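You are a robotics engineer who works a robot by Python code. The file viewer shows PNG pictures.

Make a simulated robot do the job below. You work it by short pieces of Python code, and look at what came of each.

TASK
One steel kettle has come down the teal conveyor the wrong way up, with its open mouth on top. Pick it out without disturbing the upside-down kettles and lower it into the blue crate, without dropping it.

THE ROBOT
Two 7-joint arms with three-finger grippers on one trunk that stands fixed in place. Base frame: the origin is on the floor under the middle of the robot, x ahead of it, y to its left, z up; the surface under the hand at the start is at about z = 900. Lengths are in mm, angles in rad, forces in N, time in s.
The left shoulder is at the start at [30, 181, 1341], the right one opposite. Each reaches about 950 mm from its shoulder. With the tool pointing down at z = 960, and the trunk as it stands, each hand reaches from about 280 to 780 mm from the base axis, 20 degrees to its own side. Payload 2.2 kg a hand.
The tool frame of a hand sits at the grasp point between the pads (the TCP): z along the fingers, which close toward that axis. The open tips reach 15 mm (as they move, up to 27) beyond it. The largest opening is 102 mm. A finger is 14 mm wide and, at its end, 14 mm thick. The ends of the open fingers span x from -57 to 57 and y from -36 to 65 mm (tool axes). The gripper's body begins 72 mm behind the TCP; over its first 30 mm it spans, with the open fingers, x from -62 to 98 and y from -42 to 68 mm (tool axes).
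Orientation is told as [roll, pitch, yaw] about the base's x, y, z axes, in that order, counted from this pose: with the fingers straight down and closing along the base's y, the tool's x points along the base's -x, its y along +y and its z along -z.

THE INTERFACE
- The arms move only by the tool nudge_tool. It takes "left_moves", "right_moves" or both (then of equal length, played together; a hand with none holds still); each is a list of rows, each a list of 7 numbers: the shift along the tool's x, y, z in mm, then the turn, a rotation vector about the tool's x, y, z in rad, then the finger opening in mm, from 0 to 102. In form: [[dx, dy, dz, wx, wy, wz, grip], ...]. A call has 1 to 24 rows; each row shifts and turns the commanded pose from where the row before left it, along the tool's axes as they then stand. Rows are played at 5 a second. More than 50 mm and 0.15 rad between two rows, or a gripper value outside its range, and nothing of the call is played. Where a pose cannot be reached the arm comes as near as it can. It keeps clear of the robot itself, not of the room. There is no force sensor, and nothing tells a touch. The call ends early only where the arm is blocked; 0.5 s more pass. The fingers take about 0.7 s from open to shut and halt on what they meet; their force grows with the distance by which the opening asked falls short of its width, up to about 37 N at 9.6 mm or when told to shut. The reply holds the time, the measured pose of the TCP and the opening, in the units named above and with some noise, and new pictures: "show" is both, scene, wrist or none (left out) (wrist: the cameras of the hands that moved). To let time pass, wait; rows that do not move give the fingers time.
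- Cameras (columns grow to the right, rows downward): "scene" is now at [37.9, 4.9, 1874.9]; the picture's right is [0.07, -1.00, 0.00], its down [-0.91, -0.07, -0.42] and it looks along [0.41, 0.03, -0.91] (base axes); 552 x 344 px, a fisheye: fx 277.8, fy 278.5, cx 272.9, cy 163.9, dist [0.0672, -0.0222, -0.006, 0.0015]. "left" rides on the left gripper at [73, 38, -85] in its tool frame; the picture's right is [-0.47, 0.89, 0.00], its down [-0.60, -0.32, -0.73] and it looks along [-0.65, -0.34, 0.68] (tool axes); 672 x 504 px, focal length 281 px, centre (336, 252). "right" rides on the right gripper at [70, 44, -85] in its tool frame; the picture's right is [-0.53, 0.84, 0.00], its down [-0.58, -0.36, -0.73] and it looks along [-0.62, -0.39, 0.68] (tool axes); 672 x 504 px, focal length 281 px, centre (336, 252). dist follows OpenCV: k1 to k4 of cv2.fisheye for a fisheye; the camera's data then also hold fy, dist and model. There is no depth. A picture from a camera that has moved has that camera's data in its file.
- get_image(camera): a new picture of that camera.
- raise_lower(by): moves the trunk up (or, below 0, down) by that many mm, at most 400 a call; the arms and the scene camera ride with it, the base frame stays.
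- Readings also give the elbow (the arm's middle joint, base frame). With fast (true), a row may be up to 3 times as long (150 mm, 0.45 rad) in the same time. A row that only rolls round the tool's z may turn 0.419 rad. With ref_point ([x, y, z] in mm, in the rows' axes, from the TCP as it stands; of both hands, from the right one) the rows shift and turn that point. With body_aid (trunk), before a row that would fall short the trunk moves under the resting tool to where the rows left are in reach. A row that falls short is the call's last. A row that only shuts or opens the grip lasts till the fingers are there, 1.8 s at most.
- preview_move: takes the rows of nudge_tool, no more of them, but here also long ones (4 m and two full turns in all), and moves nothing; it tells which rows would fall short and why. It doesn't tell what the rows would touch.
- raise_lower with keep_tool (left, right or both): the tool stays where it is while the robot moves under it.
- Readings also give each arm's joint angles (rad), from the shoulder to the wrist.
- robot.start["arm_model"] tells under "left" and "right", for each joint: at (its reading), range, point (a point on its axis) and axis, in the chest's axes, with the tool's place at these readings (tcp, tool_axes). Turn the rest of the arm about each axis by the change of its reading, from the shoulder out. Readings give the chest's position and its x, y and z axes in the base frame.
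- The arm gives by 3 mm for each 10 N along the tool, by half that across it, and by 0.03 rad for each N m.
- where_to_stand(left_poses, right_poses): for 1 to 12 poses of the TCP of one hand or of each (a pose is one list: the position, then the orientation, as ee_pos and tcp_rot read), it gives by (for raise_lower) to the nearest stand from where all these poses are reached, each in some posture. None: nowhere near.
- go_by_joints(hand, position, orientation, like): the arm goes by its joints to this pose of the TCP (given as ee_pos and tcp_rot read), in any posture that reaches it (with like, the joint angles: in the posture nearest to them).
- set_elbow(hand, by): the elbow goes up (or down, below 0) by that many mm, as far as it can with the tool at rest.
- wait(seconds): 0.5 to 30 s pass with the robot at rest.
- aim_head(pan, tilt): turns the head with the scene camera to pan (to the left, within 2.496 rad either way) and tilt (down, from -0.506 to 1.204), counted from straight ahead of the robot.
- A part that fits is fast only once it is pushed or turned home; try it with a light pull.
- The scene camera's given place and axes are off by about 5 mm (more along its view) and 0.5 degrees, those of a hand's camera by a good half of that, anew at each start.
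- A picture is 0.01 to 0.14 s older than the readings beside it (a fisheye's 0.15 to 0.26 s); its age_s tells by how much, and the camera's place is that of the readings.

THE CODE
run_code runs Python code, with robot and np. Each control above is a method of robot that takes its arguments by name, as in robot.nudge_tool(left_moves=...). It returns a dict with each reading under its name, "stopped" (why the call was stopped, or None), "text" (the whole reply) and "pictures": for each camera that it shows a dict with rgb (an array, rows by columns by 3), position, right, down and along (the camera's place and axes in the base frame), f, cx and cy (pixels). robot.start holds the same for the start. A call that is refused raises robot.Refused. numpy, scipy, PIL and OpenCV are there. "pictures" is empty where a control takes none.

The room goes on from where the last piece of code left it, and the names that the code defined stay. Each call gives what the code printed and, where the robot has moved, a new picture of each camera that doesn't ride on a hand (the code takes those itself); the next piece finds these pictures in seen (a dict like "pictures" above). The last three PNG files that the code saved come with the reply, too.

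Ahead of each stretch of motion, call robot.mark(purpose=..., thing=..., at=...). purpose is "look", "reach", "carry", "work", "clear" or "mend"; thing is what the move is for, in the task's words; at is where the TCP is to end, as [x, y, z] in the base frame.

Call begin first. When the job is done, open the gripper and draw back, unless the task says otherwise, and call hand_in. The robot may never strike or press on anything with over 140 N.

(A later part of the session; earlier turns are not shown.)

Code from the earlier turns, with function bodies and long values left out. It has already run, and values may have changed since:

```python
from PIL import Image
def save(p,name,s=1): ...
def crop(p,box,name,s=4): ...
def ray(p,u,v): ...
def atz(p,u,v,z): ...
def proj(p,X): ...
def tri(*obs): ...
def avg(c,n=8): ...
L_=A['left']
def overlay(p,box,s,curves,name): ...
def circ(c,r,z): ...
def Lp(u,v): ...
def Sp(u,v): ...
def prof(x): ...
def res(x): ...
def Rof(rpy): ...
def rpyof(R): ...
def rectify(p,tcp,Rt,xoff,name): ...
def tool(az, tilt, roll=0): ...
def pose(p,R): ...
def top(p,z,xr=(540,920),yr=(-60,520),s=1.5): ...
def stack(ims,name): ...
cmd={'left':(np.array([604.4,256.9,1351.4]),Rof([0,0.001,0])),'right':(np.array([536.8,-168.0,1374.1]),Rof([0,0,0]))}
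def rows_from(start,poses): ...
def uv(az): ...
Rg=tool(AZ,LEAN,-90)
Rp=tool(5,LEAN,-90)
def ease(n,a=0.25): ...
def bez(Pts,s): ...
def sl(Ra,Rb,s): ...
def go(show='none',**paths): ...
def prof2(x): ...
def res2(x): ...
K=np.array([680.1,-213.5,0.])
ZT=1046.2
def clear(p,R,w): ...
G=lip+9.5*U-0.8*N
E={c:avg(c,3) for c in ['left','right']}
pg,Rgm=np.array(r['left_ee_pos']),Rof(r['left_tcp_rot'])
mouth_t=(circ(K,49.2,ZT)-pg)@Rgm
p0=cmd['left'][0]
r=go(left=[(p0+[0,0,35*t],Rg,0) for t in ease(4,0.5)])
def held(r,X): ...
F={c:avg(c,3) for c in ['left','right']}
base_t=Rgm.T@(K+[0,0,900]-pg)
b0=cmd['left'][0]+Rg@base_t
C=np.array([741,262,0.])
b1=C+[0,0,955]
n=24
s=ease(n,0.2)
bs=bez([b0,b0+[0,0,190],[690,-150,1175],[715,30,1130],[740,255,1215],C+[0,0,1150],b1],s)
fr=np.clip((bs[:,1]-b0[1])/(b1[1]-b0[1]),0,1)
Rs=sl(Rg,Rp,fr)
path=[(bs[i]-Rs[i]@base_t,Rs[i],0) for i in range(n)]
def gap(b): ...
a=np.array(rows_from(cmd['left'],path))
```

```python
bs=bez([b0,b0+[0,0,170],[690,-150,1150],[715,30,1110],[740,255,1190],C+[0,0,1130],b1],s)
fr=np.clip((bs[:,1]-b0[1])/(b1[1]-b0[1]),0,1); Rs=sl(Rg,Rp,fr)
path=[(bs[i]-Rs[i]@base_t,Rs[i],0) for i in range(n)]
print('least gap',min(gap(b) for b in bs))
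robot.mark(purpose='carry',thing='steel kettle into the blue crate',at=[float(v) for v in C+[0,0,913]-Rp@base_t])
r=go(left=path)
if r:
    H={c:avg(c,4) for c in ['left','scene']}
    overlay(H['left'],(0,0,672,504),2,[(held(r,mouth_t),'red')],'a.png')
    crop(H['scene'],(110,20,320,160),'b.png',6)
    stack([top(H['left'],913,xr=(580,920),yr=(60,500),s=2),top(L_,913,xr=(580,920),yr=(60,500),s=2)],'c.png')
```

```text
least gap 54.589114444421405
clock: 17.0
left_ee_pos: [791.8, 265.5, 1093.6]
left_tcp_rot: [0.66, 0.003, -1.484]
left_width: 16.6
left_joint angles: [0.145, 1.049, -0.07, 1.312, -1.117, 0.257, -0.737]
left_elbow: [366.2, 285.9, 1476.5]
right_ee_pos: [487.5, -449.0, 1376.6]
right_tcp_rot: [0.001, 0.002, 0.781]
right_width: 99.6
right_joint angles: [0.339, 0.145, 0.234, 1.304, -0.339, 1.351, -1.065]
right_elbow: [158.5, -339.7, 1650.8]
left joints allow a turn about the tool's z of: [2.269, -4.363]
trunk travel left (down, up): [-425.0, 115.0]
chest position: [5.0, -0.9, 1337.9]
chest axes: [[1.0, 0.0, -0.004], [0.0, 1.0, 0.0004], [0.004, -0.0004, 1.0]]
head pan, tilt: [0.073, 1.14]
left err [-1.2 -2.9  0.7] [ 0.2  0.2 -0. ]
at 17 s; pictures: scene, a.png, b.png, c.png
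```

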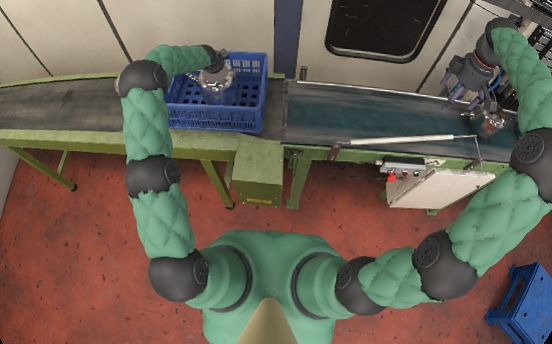

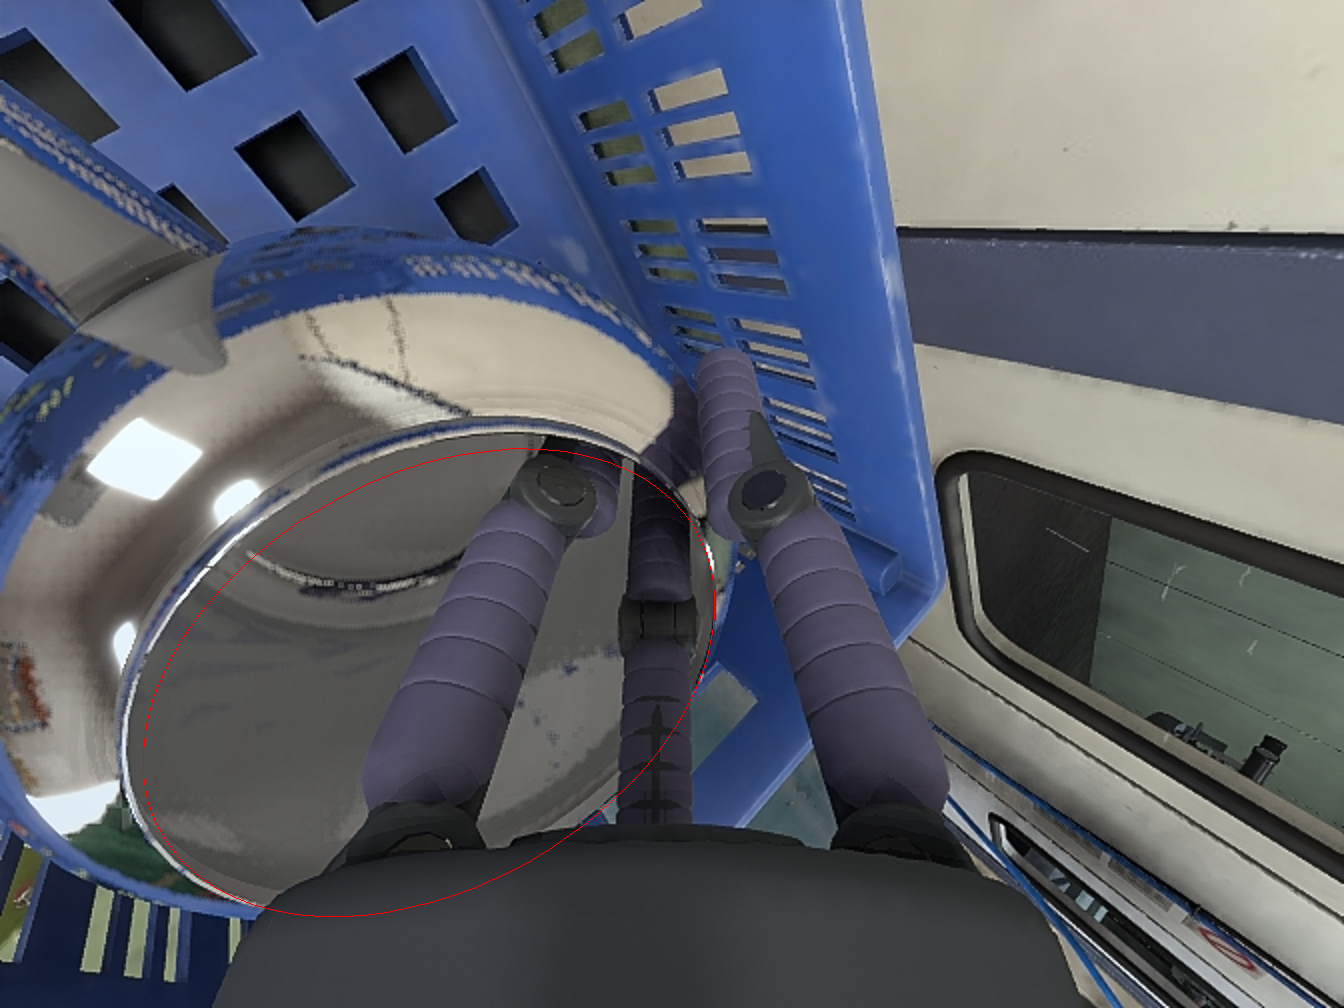

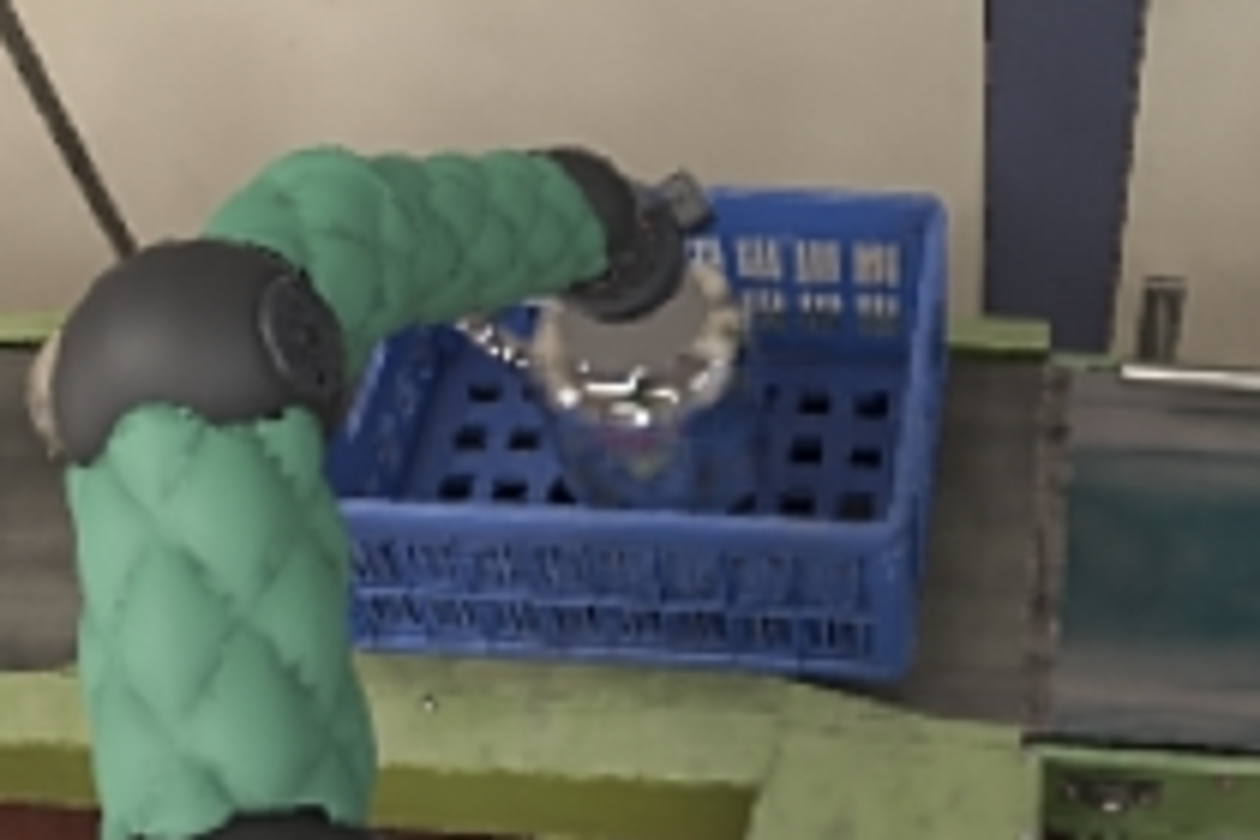

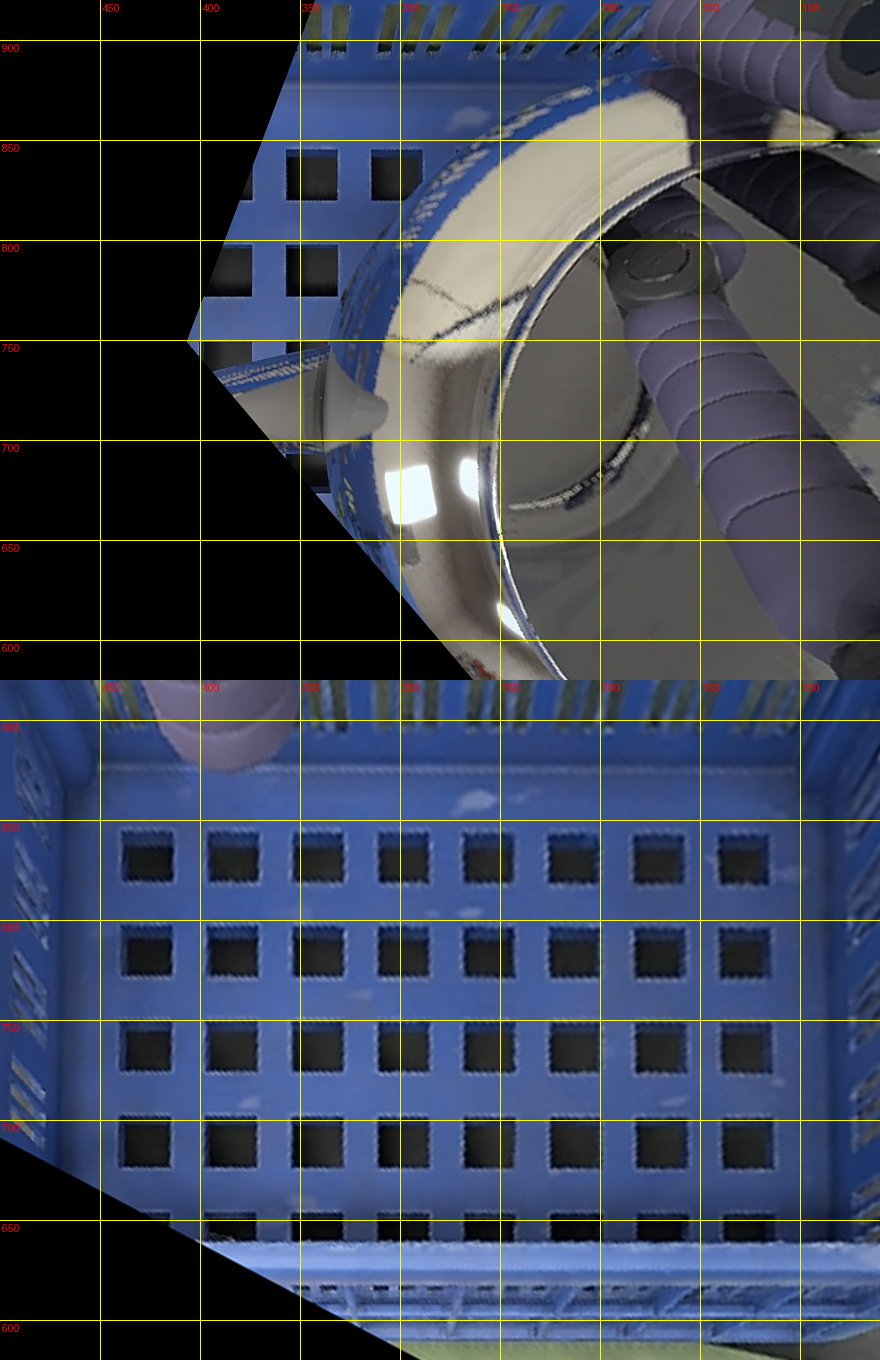

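```python
p0=cmd['left'][0]
robot.mark(purpose='carry',thing='steel kettle into the blue crate',at=[float(v) for v in p0-[0,0,46]])
r=go(left=[(p0-[0,0,d],Rp,0) for d in (6,17,27,35,40,43.5,46)])
I={c:avg(c,4) for c in ['left']}
overlay(I['left'],(0,0,672,504),2,[(held(r,mouth_t),'red')],'a.png')
o=np.abs(I['left']['rgb'].astype(int)-H['left']['rgb']).astype(np.uint8)
Image.fromarray(((I['left']['rgb'].astype(int)+H['left']['rgb'])//2).astype(np.uint8)).resize((1344,1008),Image.BICUBIC).save('b.png')
stack([top(q,912,xr=(720,900),yr=(230,430),s=4) for q in (H['left'],I['left'])],'c.png')
```

```text
clock: 18.8
left_ee_pos: [792.3, 266.8, 1056.8]
left_tcp_rot: [0.649, 0.009, -1.484]
left_width: 16.6
left_joint angles: [0.162, 1.107, -0.04, 1.253, -1.194, 0.246, -0.672]
left_elbow: [375.2, 281.7, 1453.0]
right_ee_pos: [485.8, -450.8, 1376.1]
right_tcp_rot: [0.001, 0.002, 0.781]
right_width: 99.6
right_joint angles: [0.339, 0.147, 0.234, 1.304, -0.339, 1.349, -1.063]
right_elbow: [158.5, -339.7, 1650.8]
left joints allow a turn about the tool's z of: [2.443, -4.363]
trunk travel left (down, up): [-425.0, 115.0]
chest position: [4.3, -1.2, 1337.6]
chest axes: [[1.0, -0.0001, -0.0033], [0.0001, 1.0, 0.001], [0.0033, -0.001, 1.0]]
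head pan, tilt: [0.073, 1.14]
left err [-0.7 -1.6  9.9] [ 0.4  0.9 -0. ]
at 19 s; pictures: scene, a.png, b.png, c.png
```

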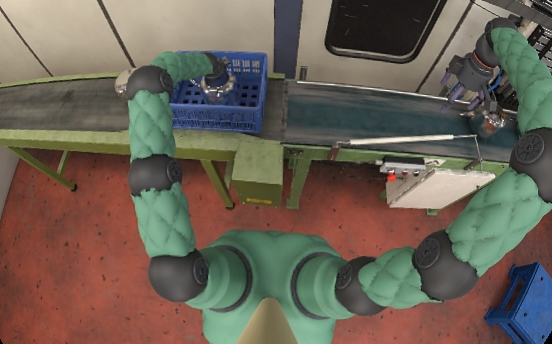

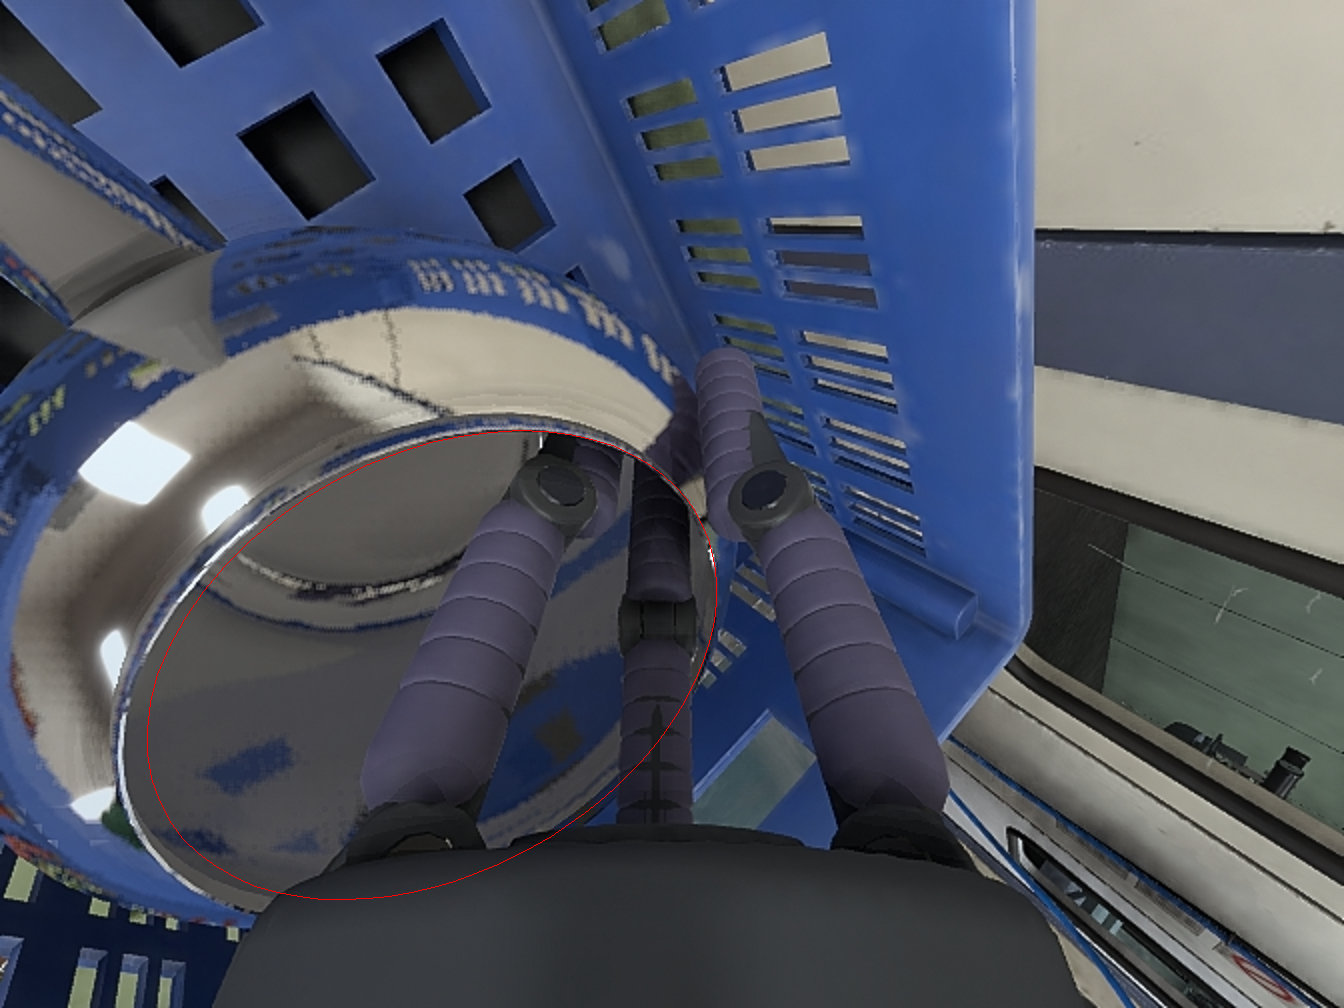

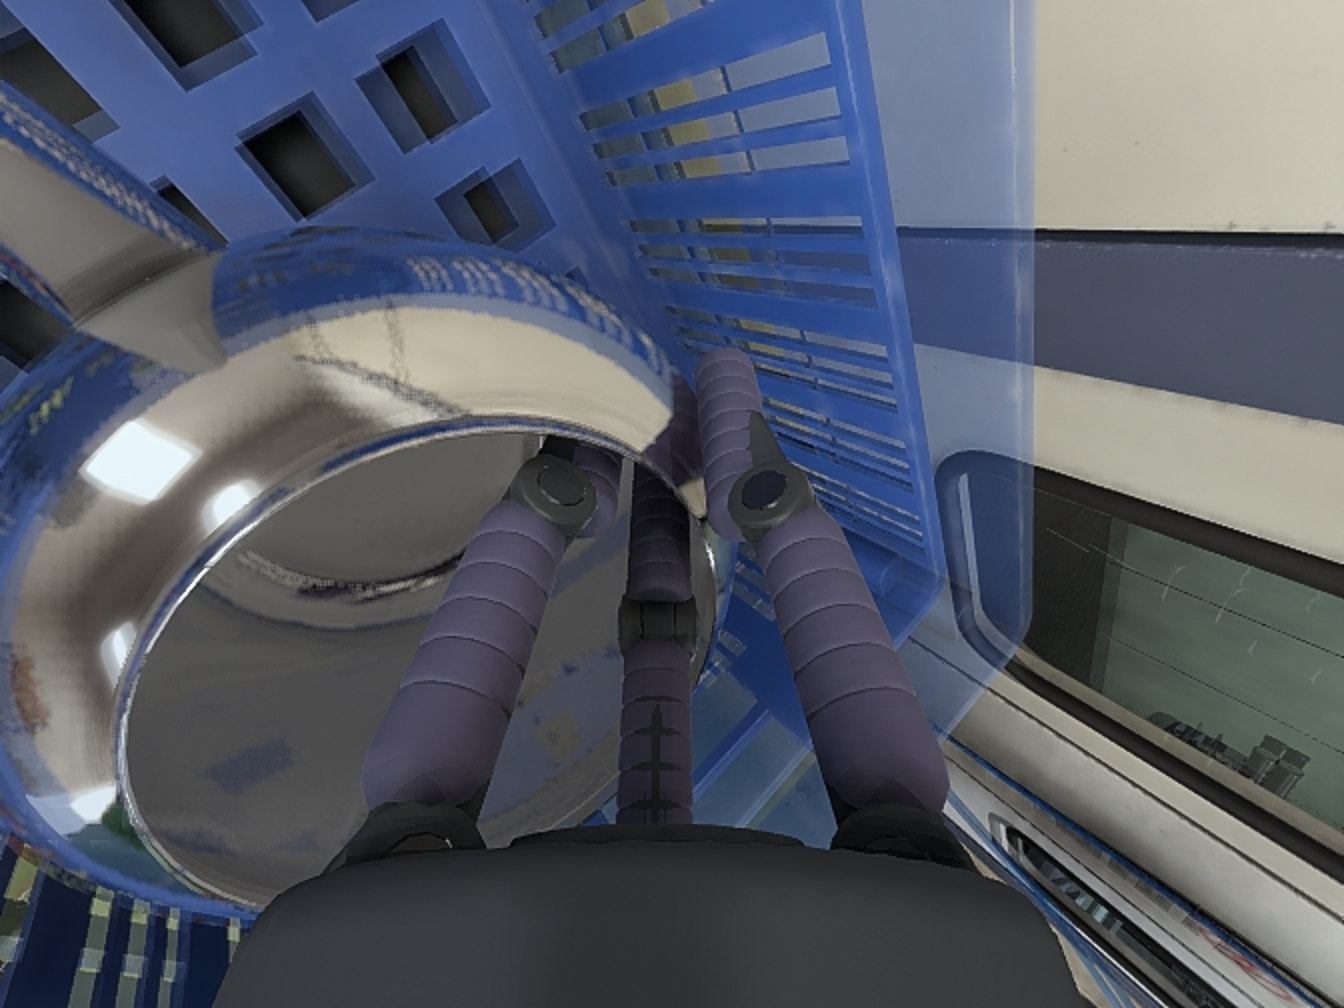

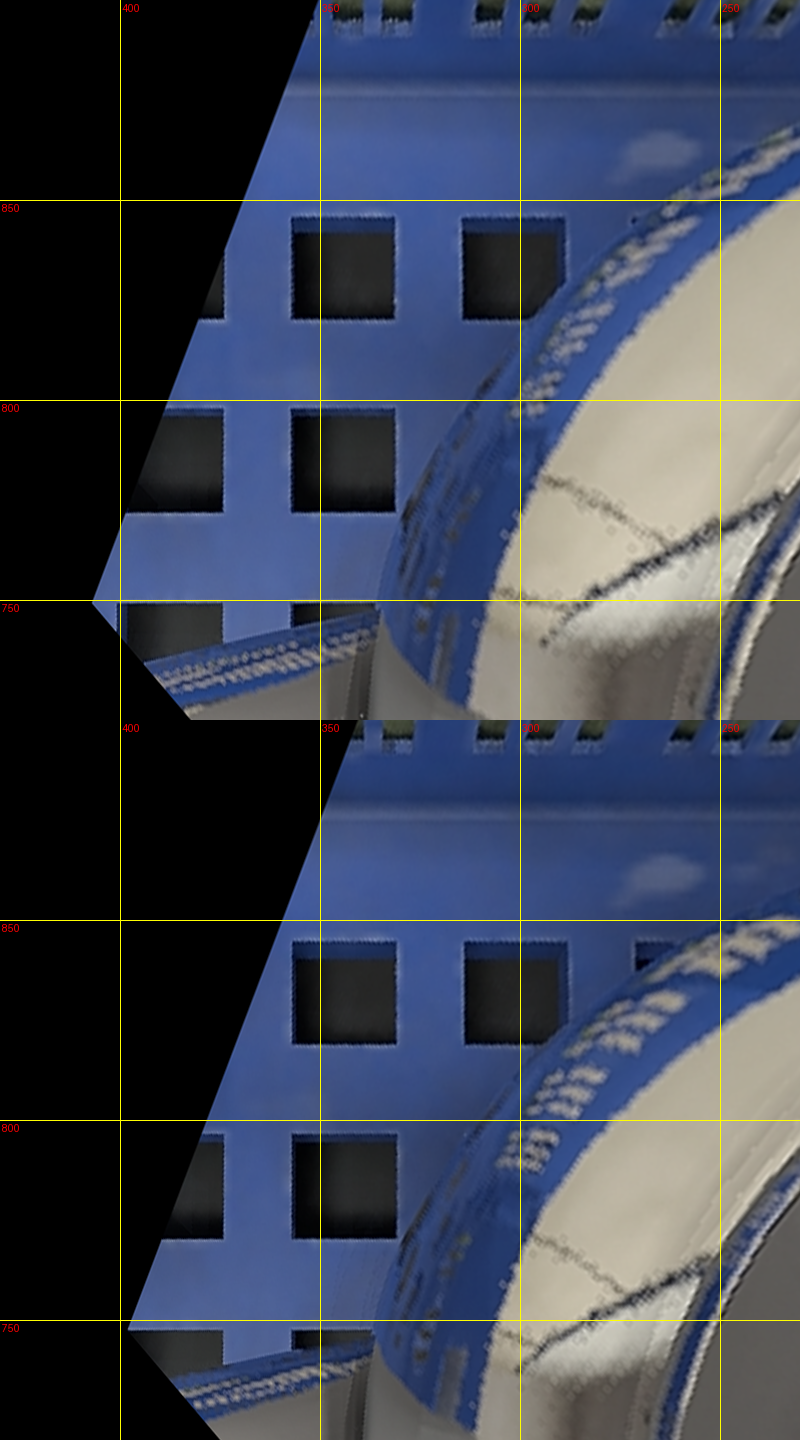

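```python
Up,Np=Rp[:,2],Rp[:,1]
q0=cmd['left'][0]+[0,0,8.5]
END=np.array([630,255,1270.])
pl=bez([q0,q0-10*Up-13*Np,q0-55*Up-9*Np,q0-100*Up],np.array([.04,.14,.32,.58,.88]))
pl2=bez([q0-88*Up,q0-150*Up,END],np.array([.2,.42,.63,.8,.93,1]))
path=[(q0,Rp,0),(q0,Rp,50)]+[(q,Rp,50) for q in pl]+[(q,Rp,g) for q,g in zip(pl2,(50,65,80,95,100,100))]
print([np.round((q-q0)@Rp,1) for q,_,_ in path])
robot.mark(purpose='clear',thing='steel kettle in the blue crate',at=[float(v) for v in END])
r=go(left=path)
if r:
    J={c:avg(c,4) for c in ['left','scene']}
    save(J['left'],'a.png',2); crop(J['scene'],(80,10,552,170),'b.png',3.5)
```

```text
[array([0., 0., 0.]), array([0., 0., 0.]), array([-0. , -2.8, -3. ]), array([  0. ,  -6.5, -12.5]), array([  0. ,  -8.3, -30.8]), array([  0. ,  -6.8, -57.5]), array([  0. ,  -2.3, -87.9]), array([   0.1,    0.2, -124.4]), array([   0.2,    0.8, -164.4]), array([   0.4,    1.6, -202.5]), array([   0.6,    2.3, -233.4]), array([   0.8,    2.9, -257.1]), array([   0.9,    3.3, -269.8])]
clock: 22.9
left_ee_pos: [627.7, 255.2, 1269.4]
left_tcp_rot: [0.667, 0.005, -1.481]
left_width: 97.9
left_joint angles: [0.042, 0.339, 0.08, 1.89, -1.227, 0.321, -0.552]
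left_elbow: [203.2, 303.1, 1648.7]
right_ee_pos: [487.8, -448.0, 1376.4]
right_tcp_rot: [0.001, 0.002, 0.781]
right_width: 99.6
right_joint angles: [0.337, 0.148, 0.234, 1.3, -0.339, 1.351, -1.063]
right_elbow: [158.0, -339.6, 1646.6]
left joints allow a turn about the tool's z of: [2.443, -4.189]
trunk travel left (down, up): [-425.0, 115.0]
chest position: [4.2, -0.1, 1337.1]
chest axes: [[1.0, 0.0, -0.003], [0.0, 1.0, 0.0005], [0.003, -0.0005, 1.0]]
head pan, tilt: [0.073, 1.14]
left err [-2.3  0.2 -0.6] [ 0.3 -0.2  0.1]
at 23 s; pictures: scene, a.png, b.png
```

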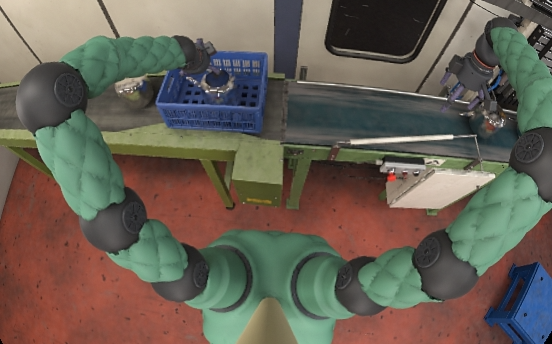

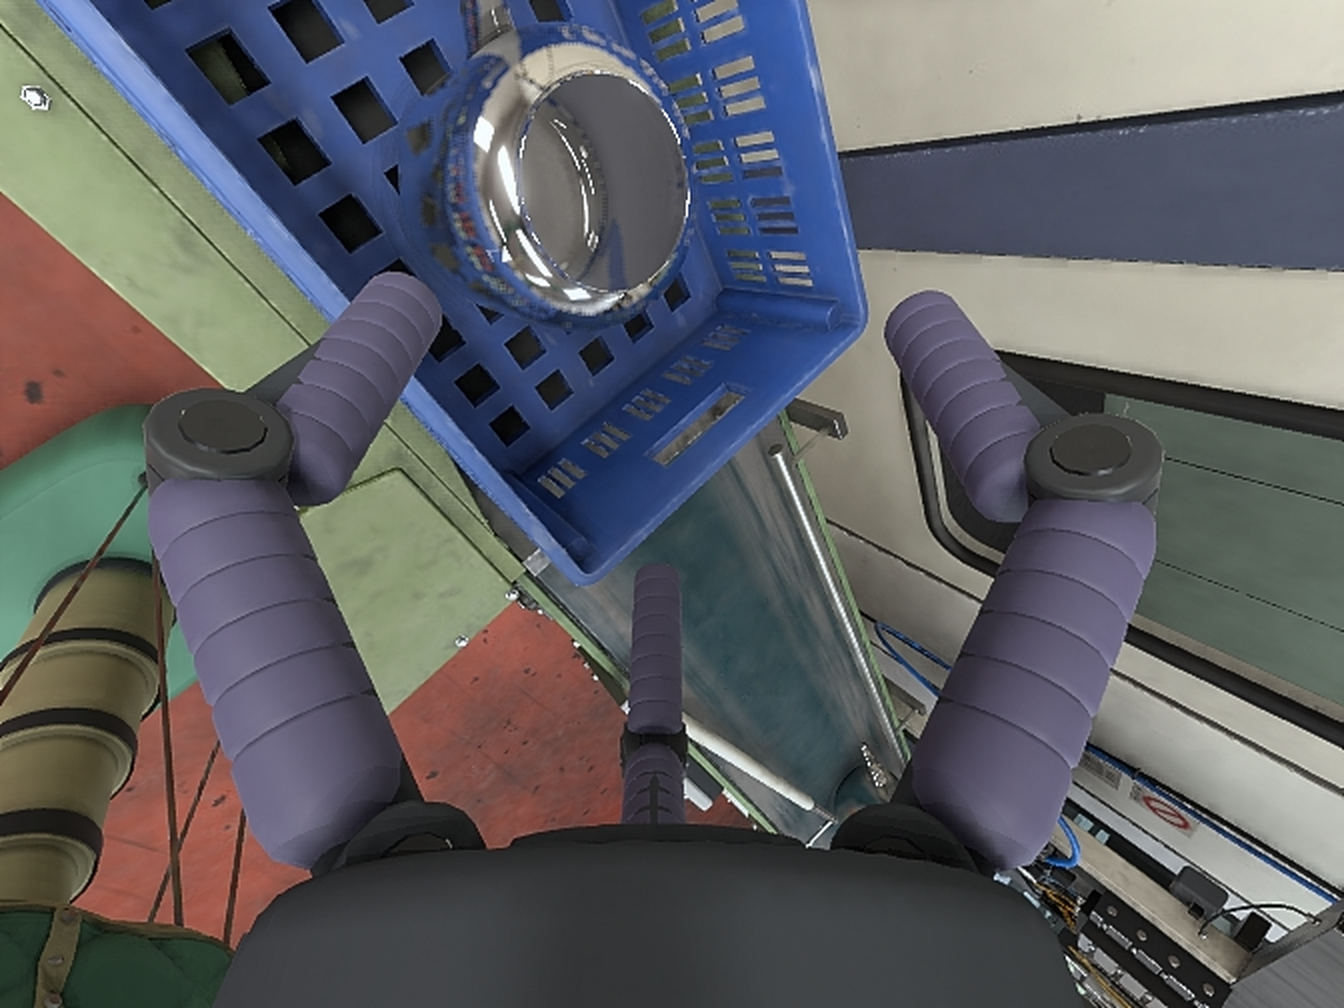

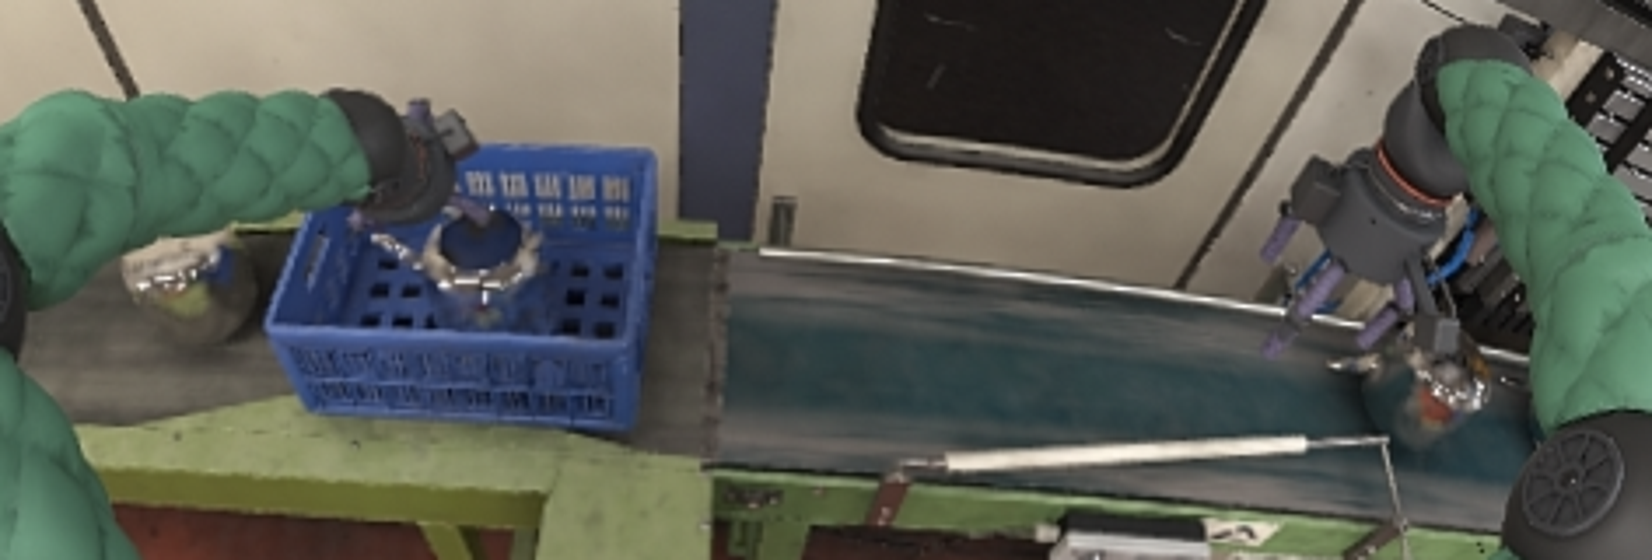

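Request:
hand_in()

```text
Handed in.
```

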